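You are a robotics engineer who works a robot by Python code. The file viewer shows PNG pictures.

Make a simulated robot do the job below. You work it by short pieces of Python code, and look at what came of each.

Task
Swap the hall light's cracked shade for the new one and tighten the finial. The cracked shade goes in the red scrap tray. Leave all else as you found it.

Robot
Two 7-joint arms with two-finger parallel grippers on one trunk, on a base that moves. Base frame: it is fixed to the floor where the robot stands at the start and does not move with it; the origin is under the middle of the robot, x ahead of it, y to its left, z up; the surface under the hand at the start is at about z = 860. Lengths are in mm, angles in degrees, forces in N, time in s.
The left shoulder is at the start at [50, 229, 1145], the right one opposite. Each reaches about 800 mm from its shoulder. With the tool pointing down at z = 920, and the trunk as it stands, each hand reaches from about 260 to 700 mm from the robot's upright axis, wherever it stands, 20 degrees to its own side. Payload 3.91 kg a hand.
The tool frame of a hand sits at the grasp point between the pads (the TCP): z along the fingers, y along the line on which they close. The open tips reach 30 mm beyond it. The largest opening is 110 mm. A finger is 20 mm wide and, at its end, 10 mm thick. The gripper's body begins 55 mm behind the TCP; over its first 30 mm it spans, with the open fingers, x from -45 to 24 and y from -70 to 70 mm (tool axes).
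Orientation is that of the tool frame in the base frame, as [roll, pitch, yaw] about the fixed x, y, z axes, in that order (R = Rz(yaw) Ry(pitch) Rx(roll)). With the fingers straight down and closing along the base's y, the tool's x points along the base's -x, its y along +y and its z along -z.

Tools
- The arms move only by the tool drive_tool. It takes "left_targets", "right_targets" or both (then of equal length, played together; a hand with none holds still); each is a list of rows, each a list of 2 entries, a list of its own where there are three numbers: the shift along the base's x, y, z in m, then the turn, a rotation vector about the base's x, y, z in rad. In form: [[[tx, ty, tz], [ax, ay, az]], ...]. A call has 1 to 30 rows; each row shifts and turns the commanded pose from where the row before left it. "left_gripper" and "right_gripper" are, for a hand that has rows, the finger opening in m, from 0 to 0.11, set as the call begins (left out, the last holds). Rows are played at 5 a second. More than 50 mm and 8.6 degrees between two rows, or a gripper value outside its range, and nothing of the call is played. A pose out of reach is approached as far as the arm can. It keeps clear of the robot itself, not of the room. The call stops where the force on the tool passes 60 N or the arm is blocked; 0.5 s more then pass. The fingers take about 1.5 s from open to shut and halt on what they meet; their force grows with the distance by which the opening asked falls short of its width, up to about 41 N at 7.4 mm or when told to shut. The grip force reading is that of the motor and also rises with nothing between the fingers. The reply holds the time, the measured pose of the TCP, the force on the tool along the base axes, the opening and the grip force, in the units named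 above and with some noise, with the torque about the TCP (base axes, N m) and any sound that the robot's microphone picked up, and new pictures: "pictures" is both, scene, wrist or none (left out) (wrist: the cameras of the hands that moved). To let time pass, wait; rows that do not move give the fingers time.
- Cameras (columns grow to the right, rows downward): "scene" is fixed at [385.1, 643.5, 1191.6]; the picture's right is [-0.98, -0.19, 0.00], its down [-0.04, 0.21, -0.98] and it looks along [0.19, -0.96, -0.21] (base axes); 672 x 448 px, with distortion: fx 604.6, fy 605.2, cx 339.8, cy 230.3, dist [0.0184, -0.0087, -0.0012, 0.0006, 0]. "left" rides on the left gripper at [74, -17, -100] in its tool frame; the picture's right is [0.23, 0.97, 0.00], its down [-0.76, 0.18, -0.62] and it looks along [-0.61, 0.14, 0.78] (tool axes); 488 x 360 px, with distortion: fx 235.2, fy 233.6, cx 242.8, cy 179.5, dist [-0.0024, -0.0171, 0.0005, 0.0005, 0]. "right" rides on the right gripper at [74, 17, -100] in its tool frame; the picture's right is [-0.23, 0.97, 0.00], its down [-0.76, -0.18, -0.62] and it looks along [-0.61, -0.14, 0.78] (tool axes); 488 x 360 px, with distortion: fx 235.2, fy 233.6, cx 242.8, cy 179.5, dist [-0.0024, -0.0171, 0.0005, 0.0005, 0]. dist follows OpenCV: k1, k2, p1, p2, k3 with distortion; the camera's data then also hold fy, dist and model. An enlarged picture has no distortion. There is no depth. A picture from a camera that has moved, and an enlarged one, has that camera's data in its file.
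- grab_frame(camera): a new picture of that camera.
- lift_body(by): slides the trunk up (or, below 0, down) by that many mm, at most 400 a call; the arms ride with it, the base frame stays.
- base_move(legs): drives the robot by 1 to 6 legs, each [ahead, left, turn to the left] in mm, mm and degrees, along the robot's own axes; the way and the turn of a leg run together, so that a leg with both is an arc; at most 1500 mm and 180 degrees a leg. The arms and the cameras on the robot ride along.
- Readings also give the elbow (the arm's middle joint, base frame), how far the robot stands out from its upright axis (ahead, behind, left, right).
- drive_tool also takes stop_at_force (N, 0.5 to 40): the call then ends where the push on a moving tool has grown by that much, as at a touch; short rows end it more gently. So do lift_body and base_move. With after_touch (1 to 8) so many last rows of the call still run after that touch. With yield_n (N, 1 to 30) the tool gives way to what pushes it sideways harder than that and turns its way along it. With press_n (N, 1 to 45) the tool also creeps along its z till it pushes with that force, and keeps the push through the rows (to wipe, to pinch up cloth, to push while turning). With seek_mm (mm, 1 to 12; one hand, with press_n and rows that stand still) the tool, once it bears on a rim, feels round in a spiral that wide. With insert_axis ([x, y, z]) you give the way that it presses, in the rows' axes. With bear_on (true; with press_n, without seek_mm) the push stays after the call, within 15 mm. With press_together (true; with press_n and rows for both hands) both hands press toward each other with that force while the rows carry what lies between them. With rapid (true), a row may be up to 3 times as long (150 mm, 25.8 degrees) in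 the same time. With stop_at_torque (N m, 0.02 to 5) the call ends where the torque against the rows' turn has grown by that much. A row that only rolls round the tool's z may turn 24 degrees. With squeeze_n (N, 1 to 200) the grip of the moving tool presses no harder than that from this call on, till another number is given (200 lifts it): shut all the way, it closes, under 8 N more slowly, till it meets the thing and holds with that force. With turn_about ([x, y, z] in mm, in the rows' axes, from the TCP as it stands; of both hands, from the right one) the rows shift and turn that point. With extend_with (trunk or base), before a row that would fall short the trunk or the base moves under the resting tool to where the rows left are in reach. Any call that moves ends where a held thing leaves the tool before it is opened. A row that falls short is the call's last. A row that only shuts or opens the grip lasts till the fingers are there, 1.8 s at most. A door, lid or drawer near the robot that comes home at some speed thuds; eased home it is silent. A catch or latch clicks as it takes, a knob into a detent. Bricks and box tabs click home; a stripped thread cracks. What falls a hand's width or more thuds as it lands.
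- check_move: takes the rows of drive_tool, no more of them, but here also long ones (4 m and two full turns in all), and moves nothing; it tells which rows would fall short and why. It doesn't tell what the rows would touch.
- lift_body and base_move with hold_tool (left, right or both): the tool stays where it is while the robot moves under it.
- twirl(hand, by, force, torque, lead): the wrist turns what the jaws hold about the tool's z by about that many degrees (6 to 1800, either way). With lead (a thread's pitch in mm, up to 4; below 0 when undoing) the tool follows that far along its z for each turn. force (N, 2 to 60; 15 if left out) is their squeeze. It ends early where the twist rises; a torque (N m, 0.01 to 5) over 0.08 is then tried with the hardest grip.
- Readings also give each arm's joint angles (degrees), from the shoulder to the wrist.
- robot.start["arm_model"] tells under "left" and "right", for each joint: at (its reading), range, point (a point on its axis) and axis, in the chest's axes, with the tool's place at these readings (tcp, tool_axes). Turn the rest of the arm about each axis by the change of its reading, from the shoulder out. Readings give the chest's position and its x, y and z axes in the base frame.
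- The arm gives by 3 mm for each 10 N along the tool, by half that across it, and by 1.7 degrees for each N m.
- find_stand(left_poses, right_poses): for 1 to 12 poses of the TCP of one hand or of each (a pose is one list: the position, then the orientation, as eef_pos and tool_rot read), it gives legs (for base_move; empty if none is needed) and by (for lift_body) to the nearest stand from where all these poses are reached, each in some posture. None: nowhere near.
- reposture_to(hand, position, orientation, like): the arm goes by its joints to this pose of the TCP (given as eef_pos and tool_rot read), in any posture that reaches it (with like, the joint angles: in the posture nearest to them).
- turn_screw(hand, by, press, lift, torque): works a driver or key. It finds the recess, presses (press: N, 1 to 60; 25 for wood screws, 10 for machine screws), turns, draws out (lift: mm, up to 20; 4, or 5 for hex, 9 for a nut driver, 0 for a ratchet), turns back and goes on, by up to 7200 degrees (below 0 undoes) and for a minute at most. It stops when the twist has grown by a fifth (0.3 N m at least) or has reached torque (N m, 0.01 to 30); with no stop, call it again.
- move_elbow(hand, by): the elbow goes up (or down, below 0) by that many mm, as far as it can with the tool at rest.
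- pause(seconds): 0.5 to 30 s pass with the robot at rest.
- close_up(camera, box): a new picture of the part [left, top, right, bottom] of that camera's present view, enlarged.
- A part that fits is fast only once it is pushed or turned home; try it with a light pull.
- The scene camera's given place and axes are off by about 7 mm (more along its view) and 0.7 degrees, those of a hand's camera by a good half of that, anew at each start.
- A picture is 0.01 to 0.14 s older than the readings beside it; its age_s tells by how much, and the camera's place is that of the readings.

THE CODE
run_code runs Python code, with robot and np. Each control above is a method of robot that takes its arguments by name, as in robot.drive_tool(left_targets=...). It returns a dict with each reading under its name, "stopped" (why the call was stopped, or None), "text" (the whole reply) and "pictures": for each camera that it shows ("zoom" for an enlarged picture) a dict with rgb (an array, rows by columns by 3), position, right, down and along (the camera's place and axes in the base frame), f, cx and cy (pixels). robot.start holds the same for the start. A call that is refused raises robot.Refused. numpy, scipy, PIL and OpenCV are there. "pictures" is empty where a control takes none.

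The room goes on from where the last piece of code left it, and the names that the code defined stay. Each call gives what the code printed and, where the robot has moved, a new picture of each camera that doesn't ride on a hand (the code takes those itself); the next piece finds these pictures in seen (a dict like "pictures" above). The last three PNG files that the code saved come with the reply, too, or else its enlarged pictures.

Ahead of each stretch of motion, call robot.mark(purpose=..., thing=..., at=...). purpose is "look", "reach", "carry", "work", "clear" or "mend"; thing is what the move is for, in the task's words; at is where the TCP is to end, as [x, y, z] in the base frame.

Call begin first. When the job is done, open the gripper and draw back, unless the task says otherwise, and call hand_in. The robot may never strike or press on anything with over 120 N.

Request:
begin()

```text
The code runs in /workdir/runs/start0.
clock: 0.0
left_eef_pos: [402.5, 106.8, 1206.9]
left_tool_rot: [-180.0, 0.2, -180.0]
left_contact_force: [0.6, -0.3, -1.2]
left_moment: [-0.01, 0.01, 0.02]
left_grip_width: 110.1
left_finger_force: 0.0
left_joint angles: [126.2, 29.7, -91.1, 92.8, -57.1, 104.6, -112.8]
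left_elbow: [275.4, 365.8, 1310.8]
right_eef_pos: [369.1, -193.4, 1160.4]
right_tool_rot: [179.9, 0.1, -180.0]
right_contact_force: [-0.3, 0.7, -0.1]
right_moment: [0.0, 0.0, 0.02]
right_grip_width: 110.0
right_finger_force: 0.0
right_joint angles: [106.6, 46.6, -69.7, 110.3, -66.1, 115.2, -108.8]
right_elbow: [264.5, -438.7, 1217.1]
trunk travel left (down, up): [-365.0, 138.0]
robot x, y, heading: [0.1, 2.1, -0.2]
stands out: [448.0, 295.0, 425.0, 509.0]
chest position: [-0.2, -0.4, 1144.6]
chest axes: [[1.0, 0.0, 0.0], [0.0, 1.0, 0.0], [0.0, 0.0, 1.0]]
at 0 s; pictures: scene
```

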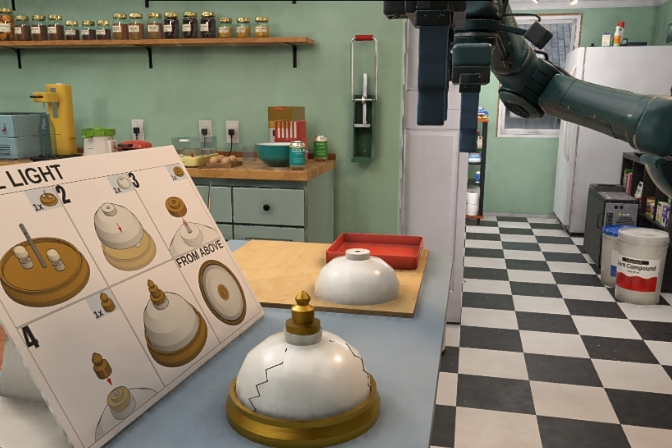

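```python
from PIL import Image
import json
print(robot.start.keys())
print(robot.start['arm_model'])
def save(p,name):
    Image.fromarray(p['rgb']).save(name)
P={}
for c in ['scene','left','right']:
    r=robot.grab_frame(camera=c)
    p=r['pictures'][c]; P[c]=p
    print(c,{k:v for k,v in p.items() if k!='rgb'})
    im=Image.fromarray(p['rgb']); im=im.resize((im.width*2,im.height*2),Image.LANCZOS); im.save(c+'0.png')
```

```text
dict_keys(['stopped', 'text', 'clock', 'left_eef_pos', 'left_tool_rot', 'left_contact_force', 'left_moment', 'left_grip_width', 'left_finger_force', 'left_joint angles', 'left_elbow', 'right_eef_pos', 'right_tool_rot', 'right_contact_force', 'right_moment', 'right_grip_width', 'right_finger_force', 'right_joint angles', 'right_elbow', 'trunk travel left (down, up)', 'robot x, y, heading', 'stands out', 'chest position', 'chest axes', 'pictures', 'arm_model'])
{'left': {'at': [126.24, 29.74, -91.05, 92.76, -57.1, 104.62, -112.82], 'range': [[-66.0, 170.0], [-23.0, 147.0], [-147.0, 147.0], [2.0, 144.0], [-164.0, 164.0], [-115.0, 115.0], [-172.0, 172.0]], 'point': [[50.0, 164.6, 0.0], [50.0, 229.0, 0.0], [115.1, 275.1, 47.7], [275.3, 365.4, 164.7], [325.9, 289.0, 199.5], [402.7, 107.2, 251.2], [402.8, 107.2, 196.2]], 'axis': [[0.0, -1.0, 0.0], [-0.5911, 0.0, 0.8066], [-0.7003, -0.4961, -0.5133], [0.5837, 0.0159, -0.8118], [-0.3767, 0.891, -0.2533], [0.921, 0.3895, 0.0007], [-0.001, 0.0006, 1.0]], 'slides': [False, False, False, False, False, False, False], 'tcp': [402.9, 107.1, 61.2], 'tool_axes': [[-1.0, -0.0018, -0.001], [-0.0018, 1.0, -0.0006], [0.001, -0.0006, -1.0]]}, 'right': {'at': [106.58, 46.57, -69.74, 110.28, -66.12, 115.16, -108.79], 'range': [[-66.0, 170.0], [-23.0, 147.0], [-147.0, 147.0], [2.0, 144.0], [-164.0, 164.0], [-115.0, 115.0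], [-172.0, 172.0]], 'point': [[50.0, -164.6, 0.0], [50.0, -229.0, 0.0], [111.3, -296.5, 18.2], [265.3, -441.2, 71.4], [309.5, -368.2, 119.6], [368.9, -193.4, 206.4], [369.0, -193.4, 151.4]], 'axis': [[0.0, -1.0, 0.0], [0.2854, 0.0, -0.9584], [0.6589, -0.7262, 0.1962], [-0.5088, -0.2381, 0.8273], [0.2914, 0.8566, 0.4258], [-0.9467, 0.3221, -0.0002], [0.0004, 0.0005, -1.0]], 'slides': [False, False, False, False, False, False, False], 'tcp': [369.0, -193.3, 16.4], 'tool_axes': [[-1.0, 0.0, -0.0004], [0.0, 1.0, 0.0005], [0.0004, 0.0005, -1.0]]}}
scene {'position': array([ 385.1,  643.5, 1191.6]), 'right': array([-0.9819, -0.1894,  0.    ]), 'down': array([-0.0405,  0.21  , -0.9769]), 'along': array([ 0.1851, -0.9592, -0.2139]), 'f': 604.6, 'cx': 339.8, 'cy': 230.3, 'fy': 605.2, 'dist': array([ 0.0184, -0.0087, -0.0012,  0.0006,  0.    ]), 'model': 'radial', 'age_s': 0.083}
left {'position': array([ 330.4,   88.9, 1305.2]), 'right': array([-2.302e-01,  9.731e-01, -3.000e-04]), 'down': array([0.7603, 0.18  , 0.6242]), 'along': array([ 0.6074,  0.1434, -0.7813]), 'f': 235.2, 'cx': 242.8, 'cy': 179.5, 'fy': 233.6, 'dist': array([-0.0024, -0.0171,  0.0005,  0.0005,  0.    ]), 'model': 'radial', 'age_s': 0.031}
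right {'position': array([ 296.2, -175.1, 1262.3]), 'right': array([0.227 , 0.9739, 0.0024]), 'down': array([ 0.7614, -0.1789,  0.6231]), 'along': array([ 0.6073, -0.1396, -0.7821]), 'f': 235.2, 'cx': 242.8, 'cy': 179.5, 'fy': 233.6, 'dist': array([-0.0024, -0.0171,  0.0005,  0.0005,  0.    ]), 'model': 'radial', 'age_s': 0.028}
at 0 s; pictures: scene0.png, left0.png, right0.png
```

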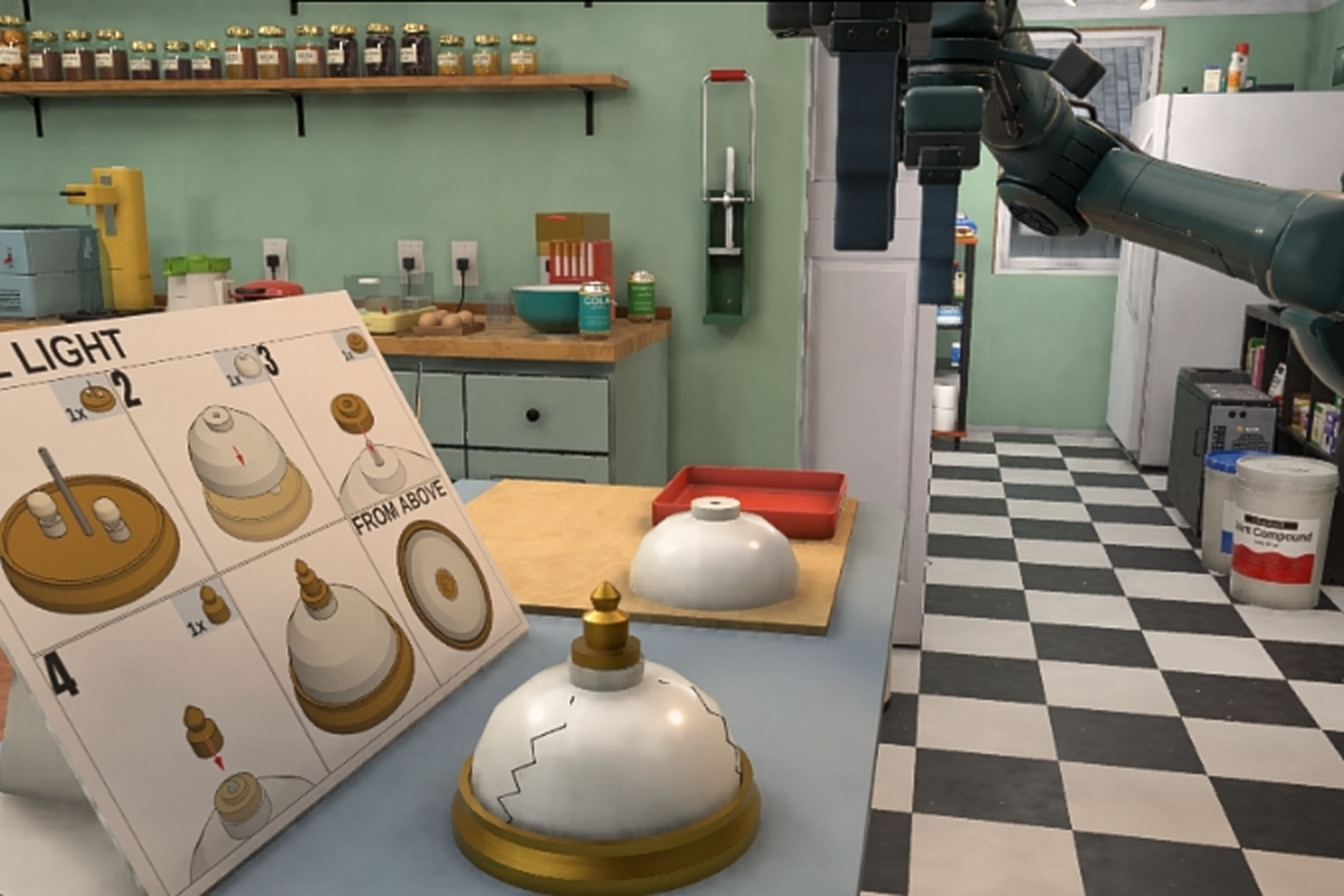

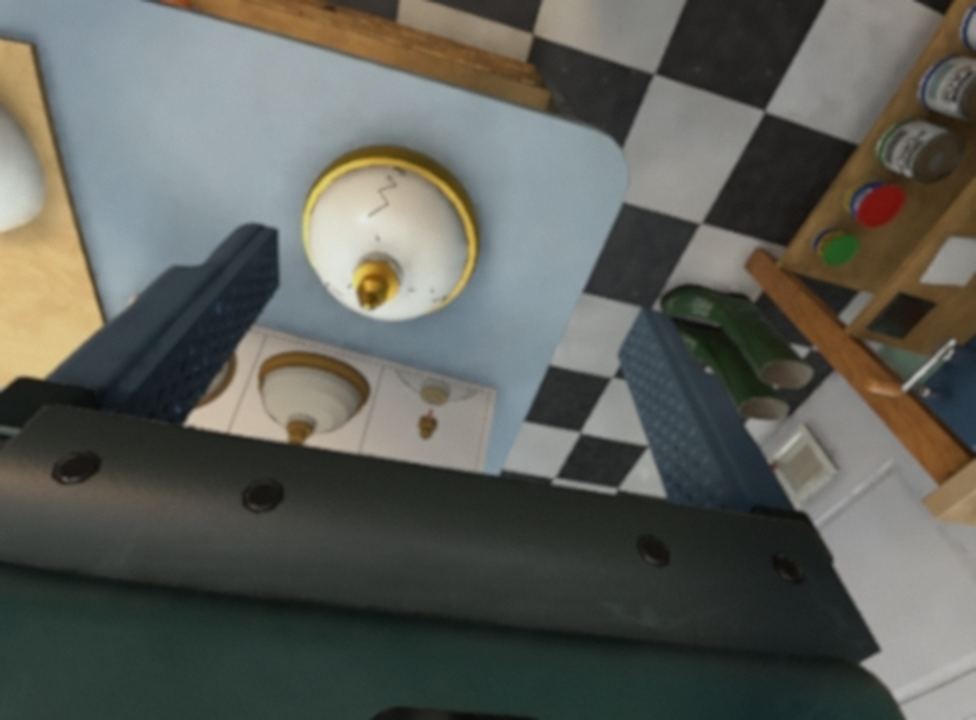

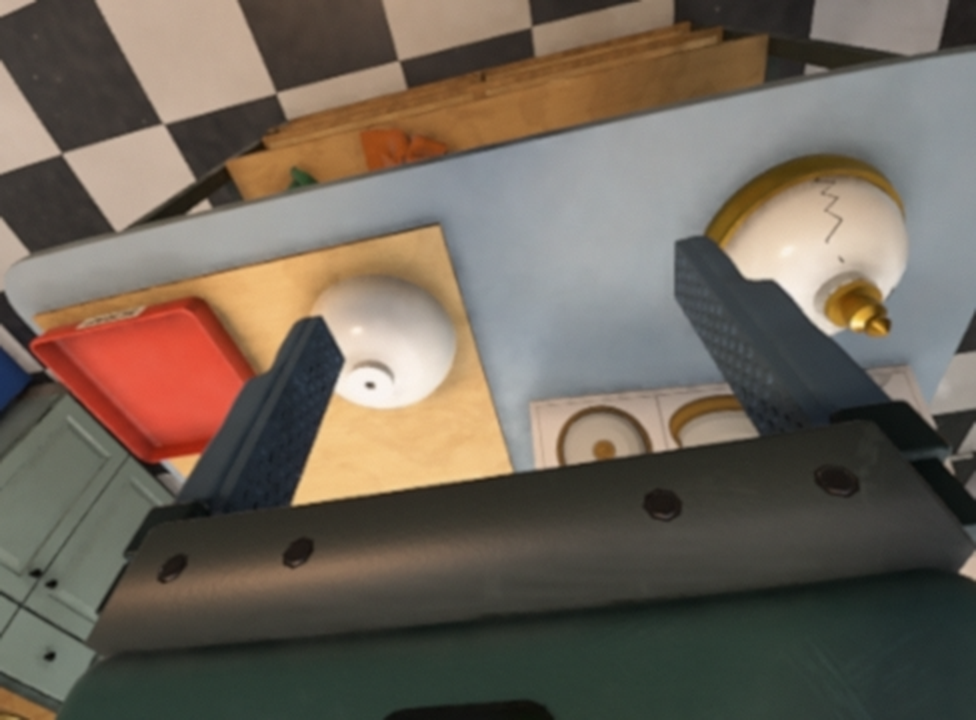

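```python
Z={}
def zoom(cam,box,name):
    r=robot.close_up(camera=cam,box=box)
    p=r['pictures']['zoom']; Z[name]=p; save(p,name+'.png')
    print(name,p['rgb'].shape,{k:v for k,v in p.items() if k!='rgb'})
    return p
zoom('scene',[0,130,280,448],'card')
zoom('scene',[210,270,400,448],'lamp')
zoom('scene',[290,210,450,330],'newsh')
```

```text
card (448, 672, 3) {'position': array([ 385.1,  643.5, 1191.6]), 'right': array([-0.9819, -0.1894,  0.    ]), 'down': array([-0.0405,  0.21  , -0.9769]), 'along': array([ 0.1851, -0.9592, -0.2139]), 'f': 853.7, 'cx': 484.6, 'cy': 141.2, 'age_s': 0.083}
lamp (448, 672, 3) {'position': array([ 385.1,  643.5, 1191.6]), 'right': array([-0.9819, -0.1894,  0.    ]), 'down': array([-0.0405,  0.21  , -0.9769]), 'along': array([ 0.1851, -0.9592, -0.2139]), 'f': 1525.0, 'cx': 423.7, 'cy': -100.1, 'age_s': 0.083}
newsh (448, 672, 3) {'position': array([ 385.1,  643.5, 1191.6]), 'right': array([-0.9819, -0.1894,  0.    ]), 'down': array([-0.0405,  0.21  , -0.9769]), 'along': array([ 0.1851, -0.9592, -0.2139]), 'f': 2259.0, 'cx': 223.2, 'cy': 75.7, 'age_s': 0.083}
at 0 s; pictures: card.png, lamp.png, newsh.png
```

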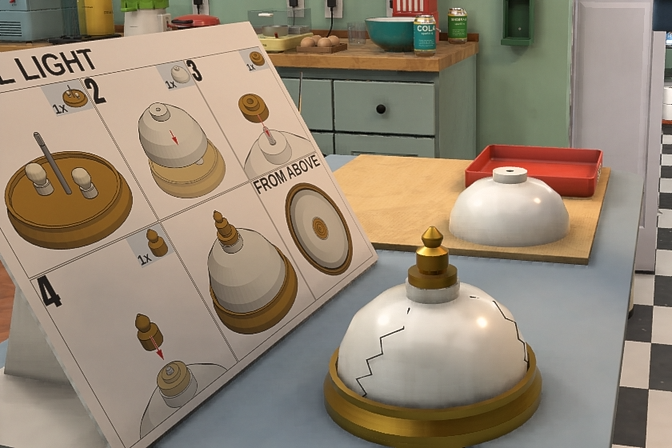

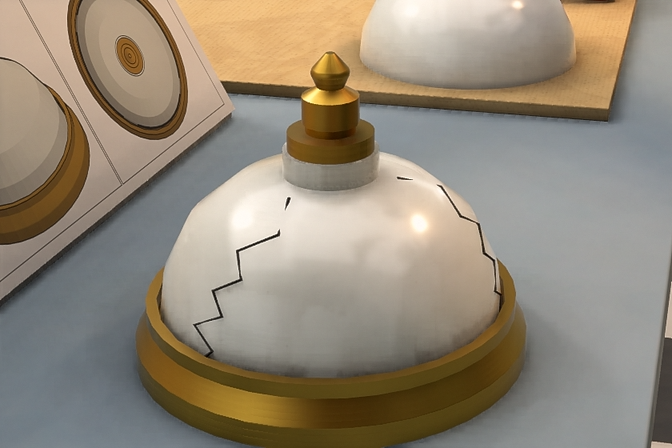

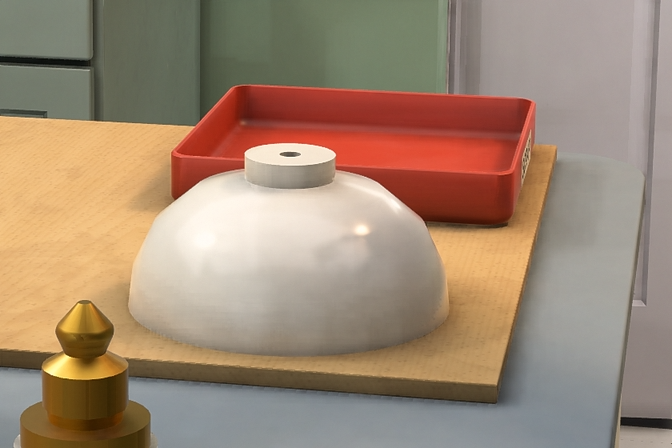

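```python
zoom('scene',[250,282,360,356],'fin')
zoom('scene',[0,170,130,320],'card1')
zoom('scene',[110,150,240,280],'card3')
```

```text
fin (448, 672, 3) {'position': array([ 385.1,  643.5, 1191.6]), 'right': array([-0.9819, -0.1894,  0.    ]), 'down': array([-0.0405,  0.21  , -0.9769]), 'along': array([ 0.1851, -0.9592, -0.2139]), 'f': 3665.8, 'cx': 547.0, 'cy': -313.3, 'age_s': 0.083}
card1 (448, 672, 3) {'position': array([ 385.1,  643.5, 1191.6]), 'right': array([-0.9819, -0.1894,  0.    ]), 'down': array([-0.0405,  0.21  , -0.9769]), 'along': array([ 0.1851, -0.9592, -0.2139]), 'f': 1810.9, 'cx': 1028.1, 'cy': 179.6, 'age_s': 0.083}
card3 (448, 672, 3) {'position': array([ 385.1,  643.5, 1191.6]), 'right': array([-0.9819, -0.1894,  0.    ]), 'down': array([-0.0405,  0.21  , -0.9769]), 'along': array([ 0.1851, -0.9592, -0.2139]), 'f': 2086.8, 'cx': 904.0, 'cy': 276.4, 'age_s': 0.083}
at 0 s; pictures: fin.png, card1.png, card3.png
```

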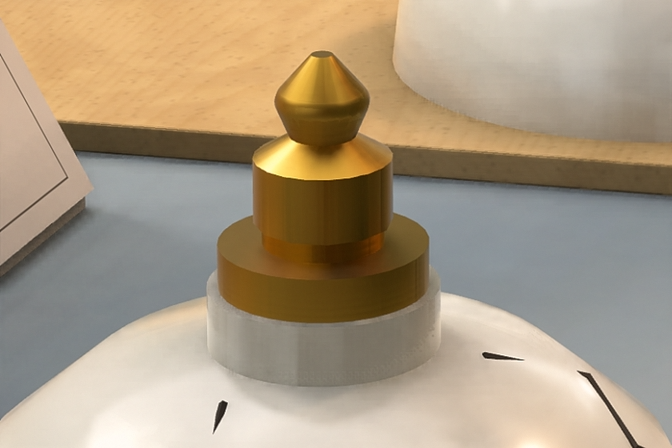

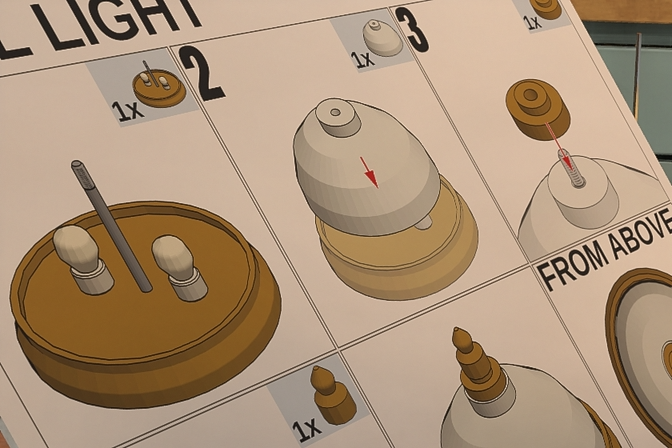

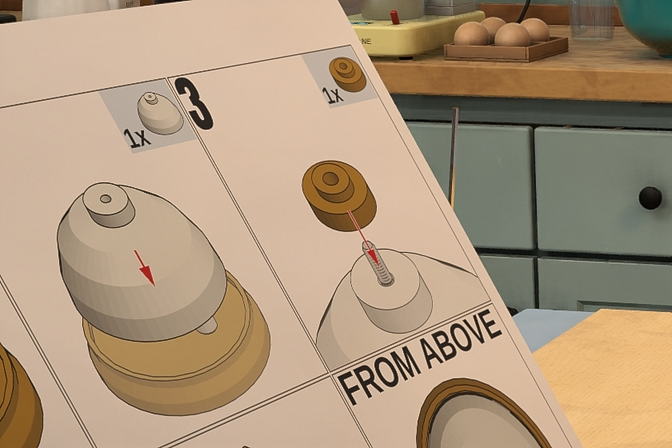

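```python
zoom('left',[135,65,255,175],'Llamp')
zoom('right',[345,70,465,180],'Rlamp')
zoom('right',[135,125,245,215],'Rnew')
```

```text
Llamp (360, 488, 3) {'position': array([ 330.4,   88.9, 1305.2]), 'right': array([-2.302e-01,  9.731e-01, -3.000e-04]), 'down': array([0.7603, 0.18  , 0.6242]), 'along': array([ 0.6074,  0.1434, -0.7813]), 'f': 759.0, 'cx': 399.3, 'cy': 374.2, 'age_s': 0.031}
Rlamp (360, 488, 3) {'position': array([ 296.2, -175.1, 1262.3]), 'right': array([0.227 , 0.9739, 0.0024]), 'down': array([ 0.7614, -0.1789,  0.6231]), 'along': array([ 0.6073, -0.1396, -0.7821]), 'f': 743.2, 'cx': -277.8, 'cy': 358.1, 'age_s': 0.028}
Rnew (360, 488, 3) {'position': array([ 296.2, -175.1, 1262.3]), 'right': array([0.227 , 0.9739, 0.0024]), 'down': array([ 0.7614, -0.1789,  0.6231]), 'along': array([ 0.6073, -0.1396, -0.7821]), 'f': 931.1, 'cx': 453.6, 'cy': 217.8, 'age_s': 0.028}
at 0 s; pictures: Llamp.png, Rlamp.png, Rnew.png
```

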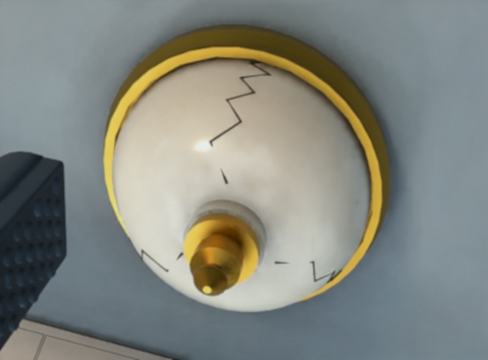

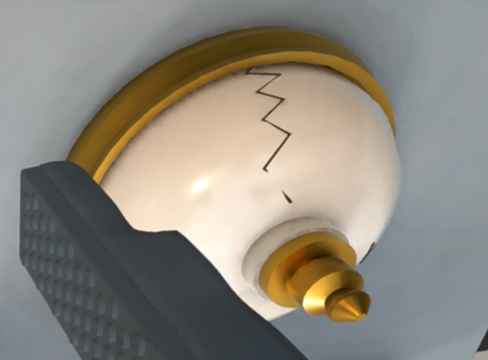

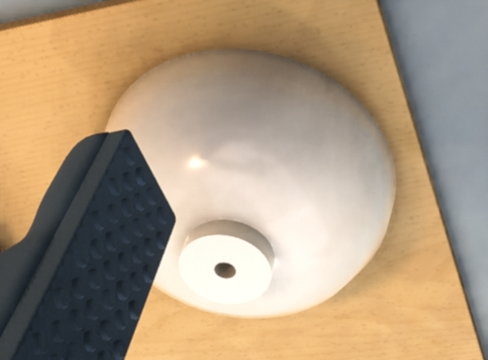

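```python
import cv2
def ray(p,u,v):
    f=p['f']; fy=p.get('fy',f)
    if 'dist' in p:
        K=np.array([[f,0,p['cx']],[0,fy,p['cy']],[0,0,1]])
        x,y=cv2.undistortPoints(np.array([[[u,v]]],float),K,np.array(p['dist']))[0,0]
    else:
        x=(u-p['cx'])/f; y=(v-p['cy'])/fy
    d=x*np.array(p['right'])+y*np.array(p['down'])+np.array(p['along'])
    return np.array(p['position'],float),d/np.linalg.norm(d)
def tri(rs):
    A=np.zeros((3,3));b=np.zeros(3)
    for o,d in rs:
        M=np.eye(3)-np.outer(d,d);A+=M;b+=M@o
    X=np.linalg.solve(A,b)
    return X,[np.round((np.eye(3)-np.outer(d,d))@(X-o),1) for o,d in rs]
def onz(p,u,v,z):
    o,d=ray(p,u,v); return o+d*(z-o[2])/d[2]
def proj(p,X):
    X=np.atleast_2d(X)-np.array(p['position'])
    x=X@np.array(p['right']);y=X@np.array(p['down']);z=X@np.array(p['along'])
    x=x/z;y=y/z
    if 'dist' in p:
        k1,k2,p1,p2,k3=p['dist'];r2=x*x+y*y
        s=1+k1*r2+k2*r2*r2+k3*r2**3
        x,y=x*s+2*p1*x*y+p2*(r2+2*x*x), y*s+p1*(r2+2*y*y)+2*p2*x*y
    return np.stack([p['cx']+p['f']*x,p['cy']+p.get('fy',p['f'])*y],-1)
np.set_printoptions(precision=2,suppress=True)
a=ray(Z['fin'],321,54);b=ray(Z['Llamp'],207,290);c=ray(Z['Rlamp'],361,318)
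print(tri([a,b,c]));print(tri([b,c]));print(tri([a,b]))
print(tri([ray(Z['newsh'],290,154),ray(Z['Rnew'],225,270)]))
# board corner
print(tri([ray(Z['newsh'],498,385),ray(P['right'],440/2,225/2),ray(P['left'],33/2,42/2)]))
```

```text
(array([540.65,  49.13, 996.55]), [array([ 0.9, -1.3,  4.5]), array([-0.2,  4.8, -0.8]), array([-0.7, -3.5, -3.7])])
(array([ 533.82,   45.82, 1008.03]), [array([ 0.2, -0. ,  0.1]), array([-0.2,  0. , -0.1])])
(array([543.12,  43.48, 990.71]), [array([1.5, 0. , 1.1]), array([-1.5, -0. , -1.1])])
(array([ 547.4 , -341.38,  939.47]), [array([ 3.2, -0.2,  2.7]), array([-3.2,  0.2, -2.7])])
(array([ 441.42, -251.82,  868.08]), [array([-0.1, -0.9,  2.6]), array([-4.6, -2. , -1.4]), array([ 4.7,  3. , -1.2])])
at 0 s; pictures: none, as the robot has not moved
```

```python
from scipy.spatial.transform import Rotation as Rot
from PIL import ImageDraw
def Rof(rpy): return Rot.from_euler('xyz',rpy,degrees=True).as_matrix()
S=robot.start
def tips(r,h):
    R=Rof(r[h+'_tool_rot']);t=np.array(r[h+'_eef_pos']);w=r[h+'_grip_width']/2
    return np.array([t+R@np.array([x,s*(w+dy),30]) for s in(1,-1) for dy in (0,10) for x in(-10,10)])
def overlay(p,pts,name,sc=2,col='red'):
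    im=Image.fromarray(p['rgb']);im=im.resize((im.width*sc,im.height*sc),Image.LANCZOS);d=ImageDraw.Draw(im)
    for u,v in (proj(p,pts)+.5)*sc-.5: d.ellipse([u-1,v-1,u+1,v+1],fill=col)
    im.save(name+'.png')
p=zoom('scene',[405,95,495,160],'tips0')
overlay(p,np.vstack([tips(S,'left'),tips(S,'right')]),'tips0')
overlay(P['left'],tips(S,'left'),'Lt',3)
overlay(P['right'],tips(S,'right'),'Rt',3)
r=robot.grab_frame(camera='left');print(r.keys(), r['text'])
```

```text
tips0 (448, 672, 3) {'position': array([ 385.1,  643.5, 1191.6]), 'right': array([-0.98, -0.19,  0.  ]), 'down': array([-0.04,  0.21, -0.98]), 'along': array([ 0.19, -0.96, -0.21]), 'f': 4178.9, 'cx': -424.3, 'cy': 932.1, 'age_s': 0.083}
dict_keys(['stopped', 'text', 'taken', 'pictures']) taken
at 0 s; pictures: tips0.png, Lt.png, Rt.png
```

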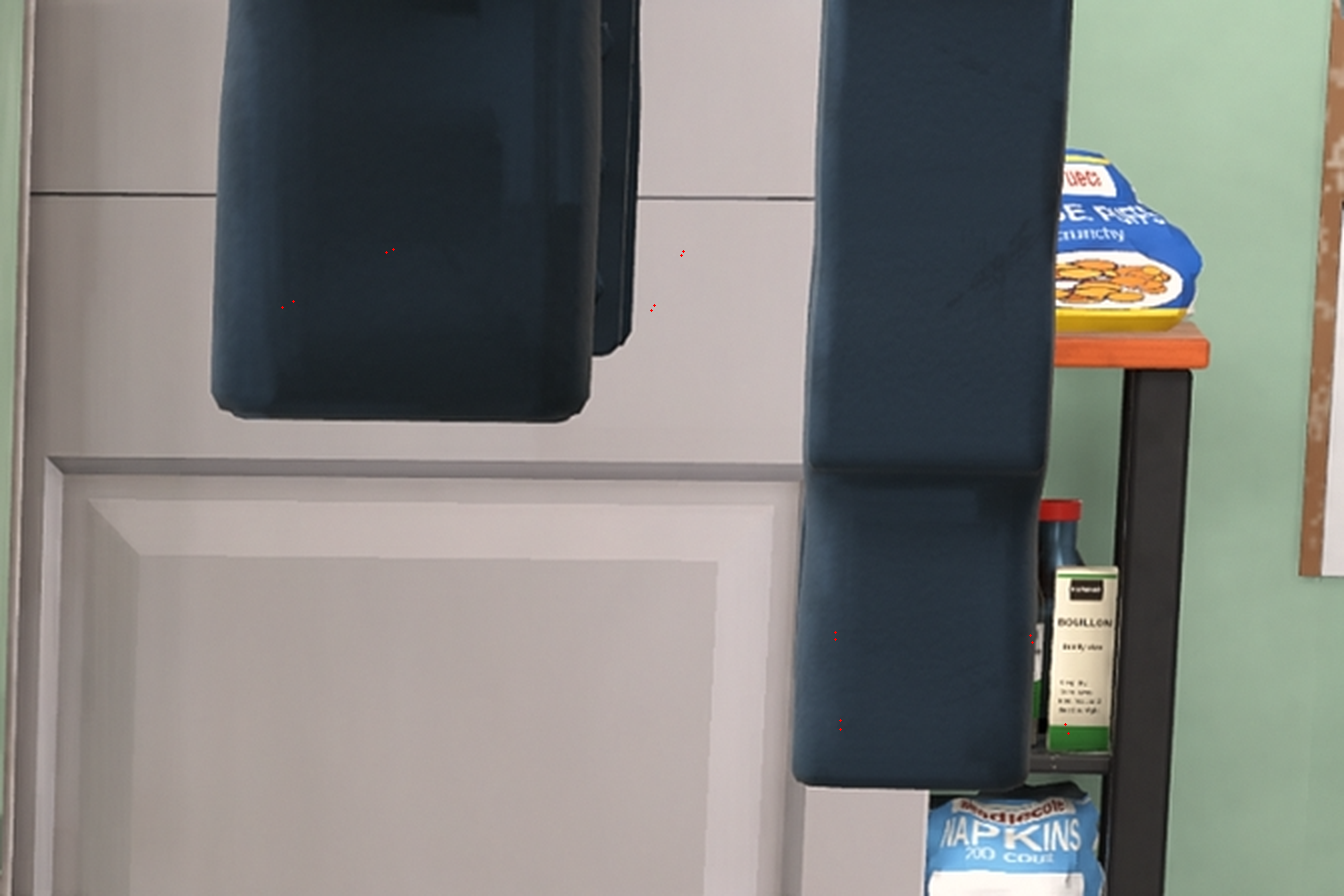

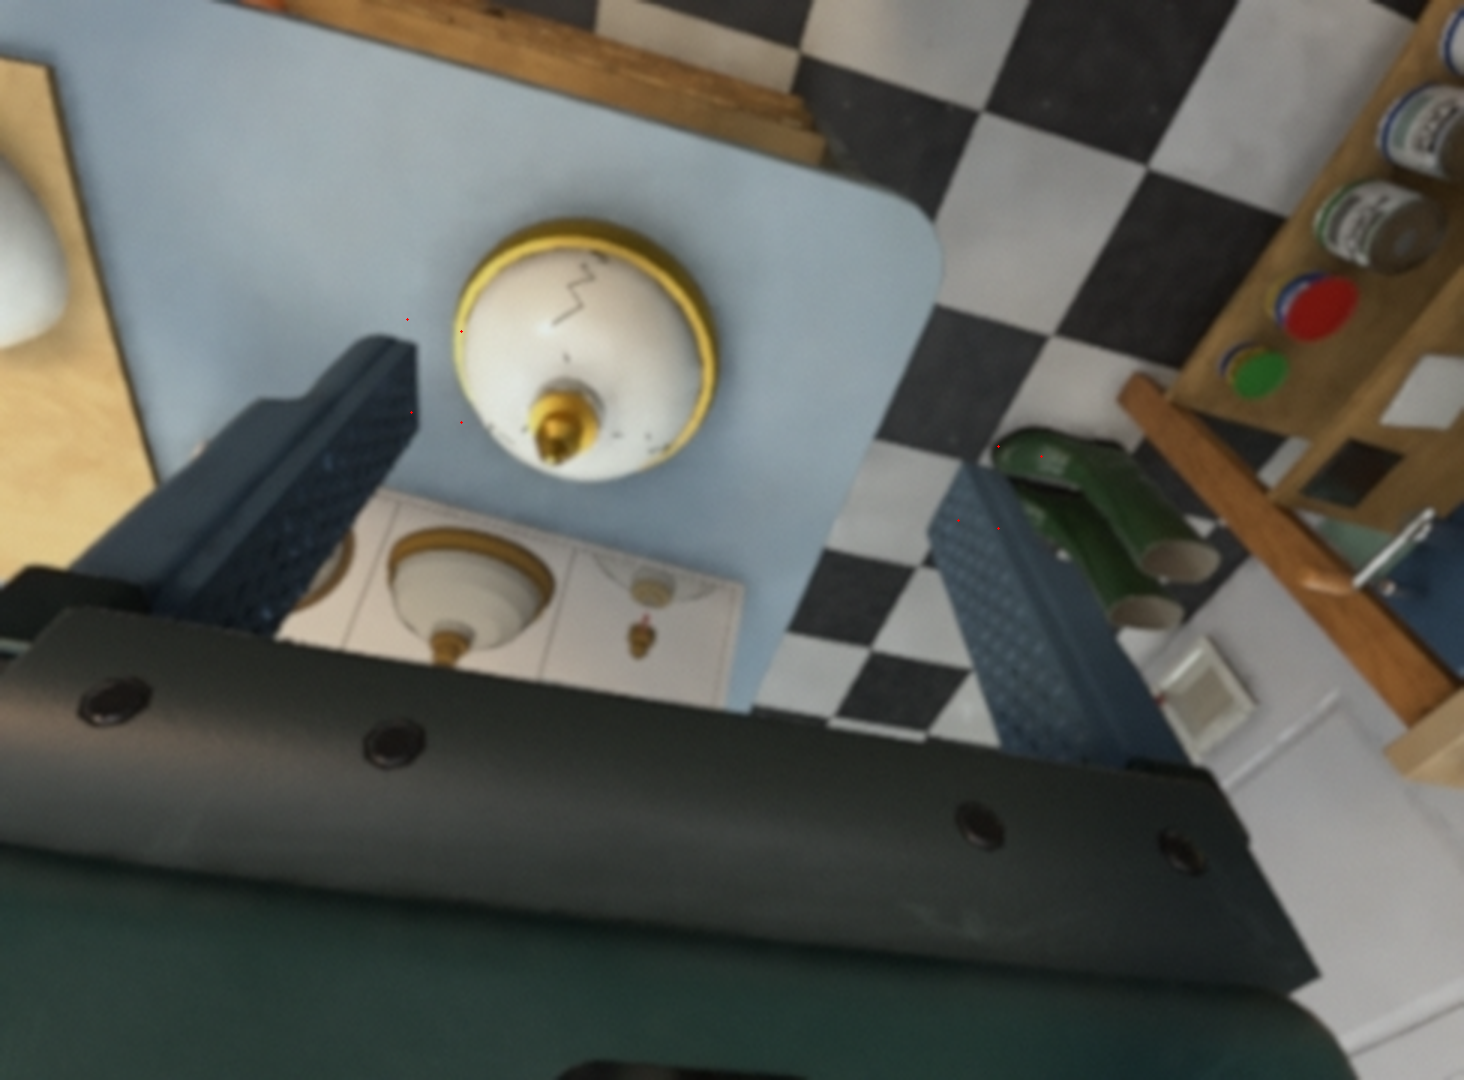

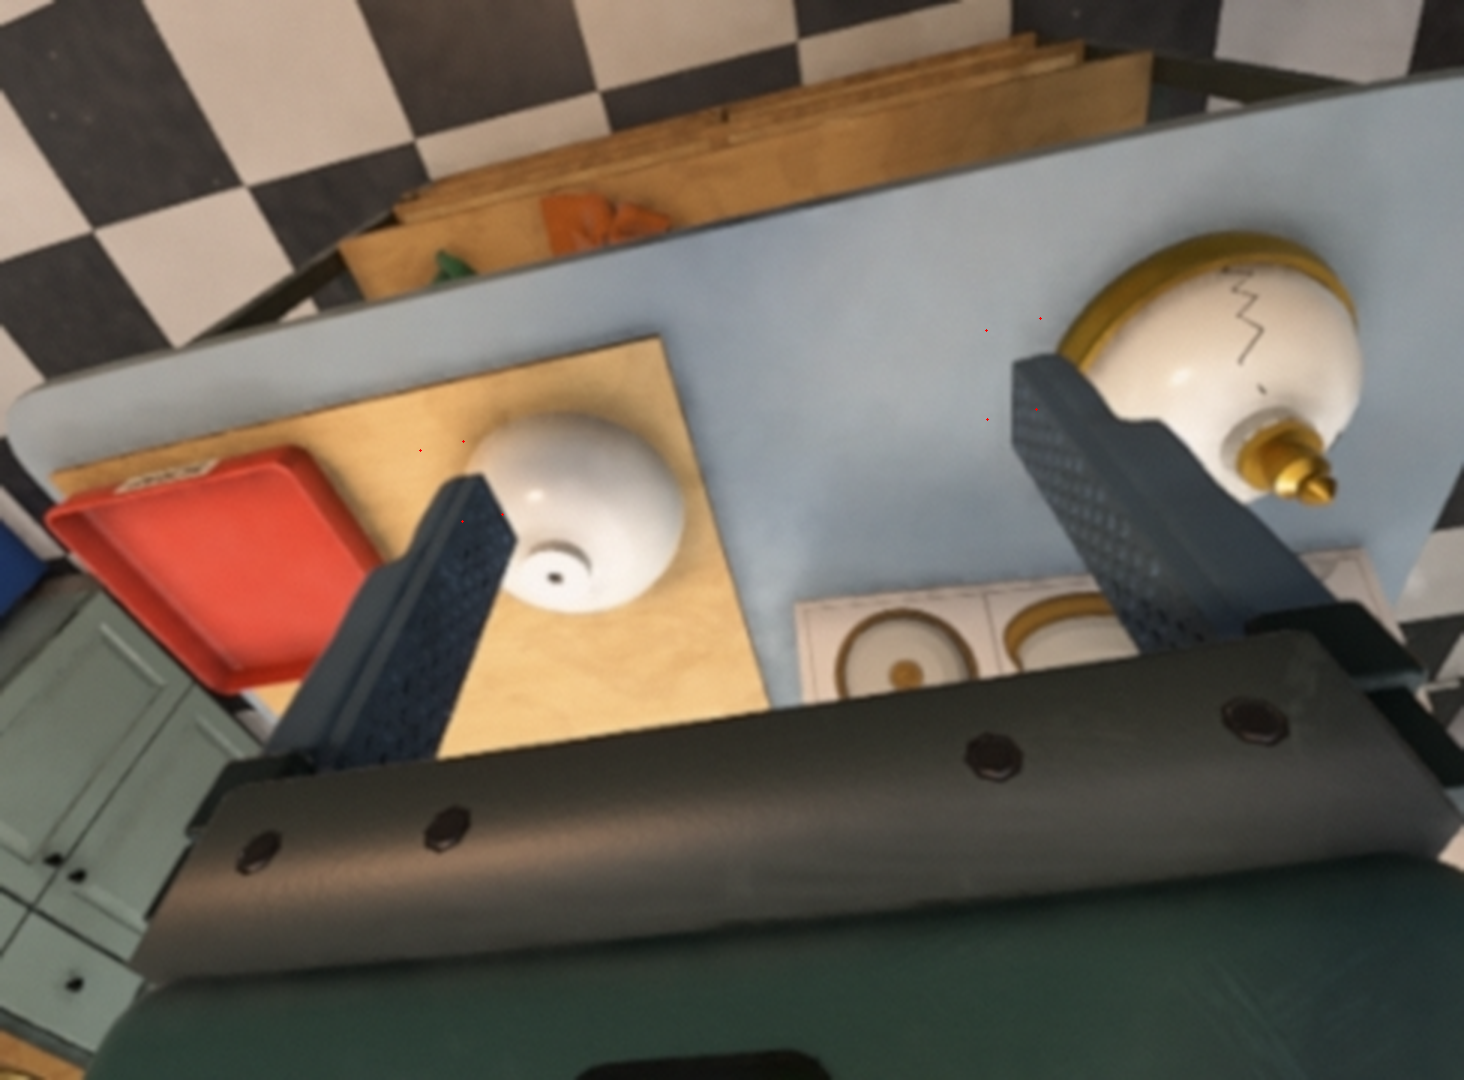

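```python
from scipy.optimize import least_squares
def meta(p): return {k:v for k,v in p.items() if k!='rgb'}
CAL={'scene':np.zeros(6),'left':np.zeros(6),'right':np.zeros(6)}
def corr(p,cam,c=None):
    c=CAL[cam] if c is None else c
    A=np.stack([p['right'],p['down'],p['along']],1)
    B=A@Rot.from_rotvec(np.radians(c[3:])).as_matrix()
    q=dict(p);q['position']=np.array(p['position'])+A@c[:3];q['right'],q['down'],q['along']=B.T
    return q
OBS=[] # cam, pic, point(name or xyz), uv, sigma_mm
def ob(cam,p,pt,u,v,s=0.7,sc=1): OBS.append((cam,meta(p),pt,(np.array([u,v])+.5)/sc-.5,s))
def toolpt(r,h,x): return np.array(r[h+'_eef_pos'])+Rof(r[h+'_tool_rot'])@np.array(x,float)
# camera pose in the tool frame, nominal
def campose_tool(h):
    s=-1 if h=='left' else 1
    al=np.array([-0.607,-0.1415*s,0.782]);al/=np.linalg.norm(al)
    rt=np.array([al[1],-al[0],0]);rt/=np.linalg.norm(rt);dn=np.cross(al,rt)
    return dict(position=np.array([74,17*s,-100.]),right=rt,down=dn,along=al)
for h in('left','right'):
    R=Rof(S[h+'_tool_rot']);print(h,R.T@(P[h]['position']-S[h+'_eef_pos']),R.T@P[h]['along']*100,R.T@P[h]['right']*100,campose_tool(h))
def intool(p,h): q=meta(p);q.update(campose_tool(h));return q
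ob('scene',Z['tips0'],toolpt(S,'left',[0,62,30]),401.5,420,1,2)
ob('scene',Z['tips0'],toolpt(S,'left',[10,-55,30]),632,356,1,2)
ob('scene',Z['tips0'],toolpt(S,'right',[0,62,30]),911.5,787,1,2)
ob('left',intool(P['left'],'left'),np.array([0,-55,30.]),417.5,388,.5,3)
ob('left',intool(P['left'],'left'),np.array([0,55,30.]),946,500,.5,3)
ob('right',intool(P['right'],'right'),np.array([0,-55,30.]),501,509,.5,3)
ob('right',intool(P['right'],'right'),np.array([0,55,30.]),1012,404,.5,3)
ob('scene',Z['fin'],'tip',321,54);ob('left',Z['Llamp'],'tip',207,290,1);ob('right',Z['Rlamp'],'tip',361,318,1)
ob('scene',Z['newsh'],'hole',290,154);ob('right',Z['Rnew'],'hole',225,270,1)
ob('scene',Z['newsh'],'bc',498,385);ob('right',P['right'],'bc',660,337,1.5,3);ob('left',P['left'],'bc',50,67,1.5,3)
for n,l,r_ in [('c1',(211,144),(265,169)),('c2',(241,121),(290,135)),('c3',(227,100),(263,120)),('c4',(255,92),(283,100))]:
    ob('left',Z['Llamp'],n,*l,1.5);ob('right',Z['Rlamp'],n,*r_,1.5)
ob('scene',Z['lamp'],'c1',440,185,1);ob('scene',Z['lamp'],'c2',460,215,1);ob('scene',Z['lamp'],'c3',479,224,1);ob('scene',Z['lamp'],'c4',484,252,1)
ob('scene',Z['fin'],'cardR',94,189);ob('right',P['right'],'cardR',795,603,1.5,3)
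ob('right',P['right'],'cardL',1362,548,1.5,3);ob('left',P['left'],'cardL',744,586,1.5,3)
PT={}
def solve(verbose=False):
    names=sorted({o[2] for o in OBS if isinstance(o[2],str)})
    cams=['scene','left','right']
    x0=np.concatenate([CAL[c] for c in cams]+[tri([ray(o[1],*o[3]) for o in OBS if isinstance(o[2],str) and o[2]==n])[0] for n in names])
    def res(x):
        out=[]
        for cam,p,pt,uv,s in OBS:
            i=cams.index(cam);q=corr(p,cam,x[6*i:6*i+6])
            X=x[18+3*names.index(pt):][:3] if isinstance(pt,str) else pt
            out+=list((proj(q,X)[0]-uv)/p['f']*((X-q['position'])@q['along'])/s)
        out+=list(x[:6]/[4,4,7,.45,.45,.45])+list(x[6:12]/[2.5,2.5,3.5,.3,.3,.3])+list(x[12:18]/[2.5,2.5,3.5,.3,.3,.3])
        return np.array(out)
    r=least_squares(res,x0)
    sd=np.sqrt(np.diag(np.linalg.inv(r.jac.T@r.jac)))
    for i,c in enumerate(cams): CAL[c]=r.x[6*i:6*i+6];print(c,CAL[c],sd[6*i:6*i+6])
    for i,n in enumerate(names): PT[n]=r.x[18+3*i:21+3*i];print(n,PT[n],sd[18+3*i:21+3*i])
    print('rms',np.sqrt(np.mean(r.fun**2)))
    if verbose:
        for i,o in enumerate(OBS): print(o[0],o[2],r.fun[2*i:2*i+2]*o[4])
solve(True)
```

```text
left [ 71.76 -17.9  -98.55] [-60.47  14.34  78.34] [23.02 97.31 -0.05] {'position': array([  74.,  -17., -100.]), 'right': array([0.23, 0.97, 0.  ]), 'down': array([-0.76,  0.18, -0.62]), 'along': array([-0.61,  0.14,  0.78])}
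right [  72.72   18.48 -101.99] [-60.59 -14.1   78.29] [-22.7   97.39  -0.03] {'position': array([  74.,   17., -100.]), 'right': array([-0.23,  0.97,  0.  ]), 'down': array([-0.76, -0.18, -0.62]), 'along': array([-0.61, -0.14,  0.78])}
scene [ 2.25 -4.78 -7.57  0.01 -0.02  0.05] [1.85 2.07 4.77 0.18 0.16 0.24]
left [ 6.8  -2.07  4.54  0.17 -0.06 -0.45] [0.7  0.66 0.87 0.21 0.21 0.18]
right [-2.62 -4.02  0.61  0.23 -0.    0.19] [0.76 0.69 0.86 0.22 0.23 0.15]
bc [ 438.66 -249.46  869.98] [1.41 2.08 2.45]
c1 [492.95  36.95 934.58] [1.39 1.3  2.05]
c2 [481.79  49.37 926.94] [1.36 1.31 2.11]
c3 [475.21  40.49 919.54] [1.35 1.31 2.14]
c4 [471.02  52.45 912.26] [1.35 1.32 2.2 ]
cardL [707.37 197.12 869.73] [4.84 2.94 5.18]
cardR [ 667.64 -212.06  867.7 ] [2.62 2.25 2.77]
hole [ 542.04 -340.92  941.88] [1.91 2.32 2.26]
tip [537.82  51.09 996.66] [1.36 1.07 1.62]
rms 0.5669915686195435
scene [ 402.6  168.8 1176.9] [ 0.37 -0.16]
scene [ 392.6    51.8  1176.87] [-0.13 -0.79]
scene [ 369.15 -131.35 1130.51] [0.11 0.43]
left [  0. -55.  30.] [0.38 0.24]
left [ 0. 55. 30.] [ 0.01 -0.41]
right [  0. -55.  30.] [-0.12 -0.25]
right [ 0. 55. 30.] [-0.06  0.22]
scene tip [0.05 0.02]
left tip [-0.07  0.35]
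right tip [-0.03 -0.26]
scene hole [-0.16 -0.14]
right hole [-0.06 -0.42]
scene bc [-0.02  0.19]
right bc [ 0.94 -0.18]
left bc [-1.39  0.16]
left c1 [ 0.07 -0.39]
right c1 [0.05 0.23]
left c2 [0.12 0.45]
right c2 [-0.19 -0.21]
left c3 [ 0.18 -0.17]
right c3 [-0.14 -0.28]
left c4 [-0.19  0.16]
right c4 [ 0.05 -0.32]
scene c1 [-0.08 -0.02]
scene c2 [ 0.12 -0.03]
scene c3 [-0.18 -0.13]
scene c4 [-0.07 -0.  ]
scene cardR [0.12 0.12]
right cardR [0.11 0.77]
right cardL [-0.    0.36]
left cardL [ 0.13 -0.33]
at 0 s; pictures: none, as the robot has not moved
```

```python
CT={}
for h in('left','right'):
    R=Rof(S[h+'_tool_rot']);p=P[h]
    CT[h]=dict(position=R.T@(p['position']-S[h+'_eef_pos']),right=R.T@p['right'],down=R.T@p['down'],along=R.T@p['along'])
def intool(p,h): q=meta(p);q.update(CT[h]);return q
for i in range(3,7):
    o=OBS[i];OBS[i]=(o[0],intool(o[1],o[0]))+o[2:]
solve()
def circ(c,r,z,n=72):
    a=np.linspace(0,2*np.pi,n,endpoint=False);return np.stack([c[0]+r*np.cos(a),c[1]+r*np.sin(a),np.full(n,z)],1)
def front_z(p,c,r,u,v):
    o,d=ray(p,u,v);A=d[:2]@d[:2];B=2*d[:2]@(o[:2]-c[:2]);C=((o[:2]-c[:2])**2).sum()-r*r
    t=(-B-np.sqrt(B*B-4*A*C))/2/A;return (o+t*d)[2]
def side_r(p,c,u,v):
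    o,d=ray(p,u,v);n=np.array([d[1],-d[0]]);n/=np.linalg.norm(n);return n@(o[:2]-c[:2])
q=corr(Z['fin'],'scene');c=PT['tip']
for n,l,r_ in[('fin',(252,190),(393,190)),('step',(262,245),(384,243)),('cap',(218,265),(430,260)),('neck',(207,320),(441,315))]:
    print(n,side_r(q,c,*l),side_r(q,c,*r_))
for n,r_,v in[('fin top',12,180),('fin bot',12,245),('cap flat',10.5,264),('cap top',18,280),('cap bot',18,322),('neck top',20,326),('neck bot',20,387)]:
    print(n,front_z(q,c,r_,323,v))
q=corr(Z['lamp'],'scene')
print('base',side_r(q,c,136,345),side_r(q,c,527,338),'rim',side_r(q,c,146,305),side_r(q,c,516,295),'shade',side_r(q,c,161,295),side_r(q,c,502,290))
print('rim z',front_z(q,c,80,331,391))
q=corr(Z['newsh'],'scene');c=PT['hole']
print('new',side_r(q,c,128,305),side_r(q,c,450,305),side_r(q,c,245,165),side_r(q,c,336,165),side_r(q,c,279,154),side_r(q,c,301,154),front_z(q,c,72,289,355),front_z(q,c,20,289,189))
# tray corners
qs=q;qr=corr(P['right'],'right')
for s_,r_ in[((513,172),(297/3,450/3)),((534,100),(50/3,513/3)),((234,86),(222/3,690/3))]:
    print(tri([ray(qs,*s_),ray(qr,*r_)]))
print(onz(qs,173,153,896))
```

```text
scene [  1.65  -4.37 -11.3   -0.06   0.02  -0.18] [1.86 2.08 4.78 0.17 0.16 0.24]
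left [ 7.71 -2.41  2.5   0.18 -0.04 -0.41] [0.7  0.66 0.87 0.21 0.21 0.18]
right [-4.69 -5.67  1.18  0.2   0.11  0.25] [0.77 0.69 0.86 0.22 0.23 0.15]
bc [ 437.71 -250.88  867.86] [1.41 2.08 2.46]
c1 [492.63  36.88 932.46] [1.39 1.3  2.05]
c2 [481.37  49.37 924.82] [1.36 1.31 2.11]
c3 [474.73  40.43 917.39] [1.35 1.31 2.14]
c4 [470.49  52.48 910.09] [1.36 1.33 2.2 ]
cardL [708.99 198.73 866.94] [4.83 2.95 5.18]
cardR [ 668.05 -213.03  864.67] [2.63 2.25 2.77]
hole [ 541.87 -342.38  939.69] [1.91 2.32 2.26]
tip [538.01  51.13 994.75] [1.36 1.08 1.62]
rms 0.6327530622817238
fin -12.66370901841619 12.487749817494317
step -11.026499148421788 10.813613599479886
cap -18.934187233245478 19.053355140284634
neck -21.071164875659388 20.996128875862617
fin top 975.646897951585
fin bot 963.5821807134772
cap flat 959.451162948717
cap top 959.418430361363
cap bot 951.6140611453231
neck top 951.6880403832766
neck bot 940.3120591339783
base -85.9798149715188 86.06973816737741 rim -81.06117736712284 80.9057239053722 shade -74.53631543746134 74.74485829600084
rim z 882.5831910508842
new -74.96632486151117 74.99225475302184 -20.714482705225205 21.188545633329984 -5.090266152740339 5.031424817067413 867.6521666548823 928.3891309580938
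(array([ 445.18, -472.4 ,  901.24]), [array([-2.1,  0.1, -1. ]), array([ 2.1, -0.1,  1. ])])
(array([ 447.11, -658.47,  897.88]), [array([-0.1,  0. , -0. ]), array([ 0.1, -0. ,  0. ])])
(array([ 628.6 , -668.41,  895.1 ]), [array([-0.8,  0. , -0.8]), array([ 0.8, -0. ,  0.8])])
[ 631.02 -499.65  896.  ]
at 0 s; pictures: none, as the robot has not moved
```

```python
from scipy.interpolate import PchipInterpolator
ST=dict(S)
def upd(r,h=None):
    ST.update({k:v for k,v in r.items() if k!='pictures'})
    if h is None: print(r['text']);return r
    print('stopped:',r['stopped'],'t',r.get('clock'))
    for hh in ([h] if h!='both' else ['left','right']):
        print(hh,{k.replace(hh+'_',''):v for k,v in r.items() if k.startswith(hh)})
    ex={k:v for k,v in r.items() if k not in S and not k.startswith(('left','right'))}
    if ex: print(ex)
    return r
def Rdown(yaw=0): return Rot.from_euler('z',yaw,degrees=True).as_matrix()@np.diag([-1.,1,-1])
def plan(h,wps,R=None,step=42,n=None,blend=30):
    p0=np.array(ST[h+'_eef_pos'],float);R0=Rof(ST[h+'_tool_rot'])
    W=[p0]+[np.array(w,float) for w in wps]
    pts=[W[0]]
    for i in range(1,len(W)-1):
        a,b,c=W[i-1],W[i],W[i+1]
        la=np.linalg.norm(b-a);lc=np.linalg.norm(c-b)
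        s=b+(a-b)/la*min(blend,la*.5);e=b+(c-b)/lc*min(blend,lc*.5)
        pts+=[(1-t)**2*s+2*t*(1-t)*b+t*t*e for t in np.linspace(0,1,12)]
    pts.append(W[-1]);pts=np.array(pts)
    L=np.r_[0,np.cumsum(np.linalg.norm(np.diff(pts,axis=0),axis=1))]
    rv=np.zeros(3) if R is None else Rot.from_matrix(R@R0.T).as_rotvec()
    def prof(n): 
        w=np.array([min(1,(i+.6)/2.2,(n-1-i+.6)/2.2) for i in range(n)]);return w/w.sum()
    if n is None:
        n=1
        while prof(n).max()*L[-1]>step or prof(n).max()*np.degrees(np.linalg.norm(rv))>8: n+=1
    w=prof(n);s=np.r_[0,np.cumsum(w)]*L[-1]
    Q=np.stack([np.interp(s,L,pts[:,k]) for k in range(3)],1)
    return [[list(map(float,d/1000)),list(map(float,rv*wi))] for d,wi in zip(np.diff(Q,axis=0),w)]
ZR=[[0,0,0],[0,0,0]]
def drive(h,rows,g=None,**kw):
    a={h+'_targets':rows}
    if g is not None:a[h+'_gripper']=g/1000
    return upd(robot.drive_tool(**a,**kw),h)
def go(h,wps,R=None,g=None,step=42,n=None,blend=30,tail=0,**kw):
    return drive(h,plan(h,wps,R,step,n,blend)+[ZR]*tail,g,**kw)
rows=plan('left',[[538,51,1085],[538,51,1040]],Rdown(0))
print(len(rows),robot.check_move(left_targets=rows+[[[0,0,-.047],[0,0,0]]])['text'])
def chk(h,wps,R=None):
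    p=np.array(ST[h+'_eef_pos']);rows=[]
    for i,w in enumerate(wps):
        rv=Rot.from_matrix(R@Rof(ST[h+'_tool_rot']).T).as_rotvec() if (i==0 and R is not None) else np.zeros(3)
        rows.append([list((np.array(w)-p)/1000),list(rv)]);p=np.array(w)
    print(robot.check_move(**{h+'_targets':rows})['text'])
chk('right',[[538,51,1050],[538,51,982],[538,51,1030],[480,-150,1030],[480,-150,891],[480,-150,1030],[538,51,1030],[538,51,971],[538,51,1100],[538,-575,1100],[538,-575,960],[538,-575,1030],[542,-342,1030],[542,-342,958],[542,-342,1100],[538,51,1100]],Rdown(0))
```

```text
8 every row is in reach
right hand would fall short: row 10, 11, 12, 13 (row 10: joint 7 at its end (1 is at the shoulder); short by 132.0 mm and 0.0 degrees; another posture of the arm reaches the last pose; with extend_with the robot looks for a place from which the rows are in reach)
at 0 s; pictures: scene
```

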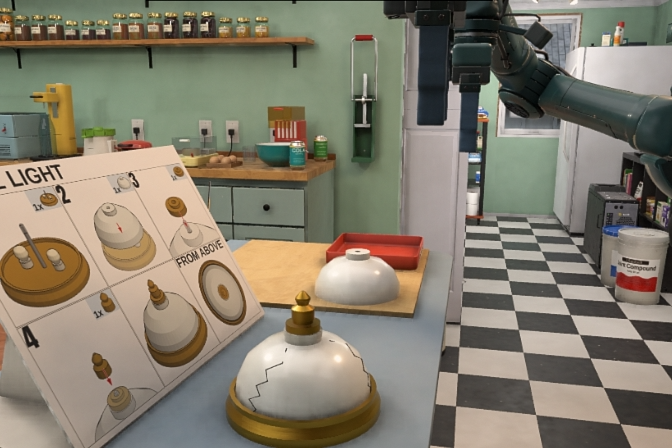

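```python
robot.mark(purpose='reach',thing='finial',at=[538,51,994])
r=drive('left',rows,g=44)
A1=dict(ST)
def zat(cam,X,half,name):
    p=robot.grab_frame(camera=cam)['pictures'][cam];Z[name+'_full']=p
    u,v=proj(corr(p,cam),X)[0];H,W=p['rgb'].shape[:2];hv=half*H/W
    u=np.clip(u,half,W-half);v=np.clip(v,hv,H-hv)
    p=robot.close_up(camera=cam,box=[int(round(u-half)),int(round(v-hv)),int(round(u+half)),int(round(v+hv))])['pictures']['zoom'];Z[name]=p
    im=Image.fromarray(p['rgb']);im.resize((im.width*2,im.height*2),Image.LANCZOS).save(name+'.png')
    return p
def overlay(p,pts,name,sc=2,col='red',rad=1.5):
    im=Image.fromarray(p['rgb']);im=im.resize((im.width*sc,im.height*sc),Image.LANCZOS);d=ImageDraw.Draw(im)
    for u,v in (proj(p,pts)+.5)*sc-.5: d.ellipse([u-rad,v-rad,u+rad,v+rad],fill=col)
    im.save(name+'.png')
c=PT['tip']
model=np.vstack([c,circ(c,12.5,975.6,24),circ(c,19,959.4,24),circ(c,21,951.6,24),circ(c,81,882.6),tips(ST,'left')])
p=zat('scene',[538,51,995],70,'s1');overlay(corr(p,'scene'),model,'s1')
p=zat('left',[538,51,960],100,'l1');overlay(corr(p,'left'),model,'l1')
```

```text
stopped: None t 2.0
left {'eef_pos': [538.2, 52.2, 1037.4], 'tool_rot': [-180.0, 0.1, -180.0], 'contact_force': [0.1, 0.4, 0.0], 'moment': [0.01, -0.01, -0.03], 'grip_width': 43.8, 'finger_force': 0.0, 'joint angles': [105.9, 13.4, -100.7, 68.6, -73.2, 89.4, -126.3], 'elbow': [344.6, 281.6, 1226.3], "left joints allow a turn about the tool's z of": [40.0, -310.0]}
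at 2 s; pictures: scene, s1.png, l1.png
```

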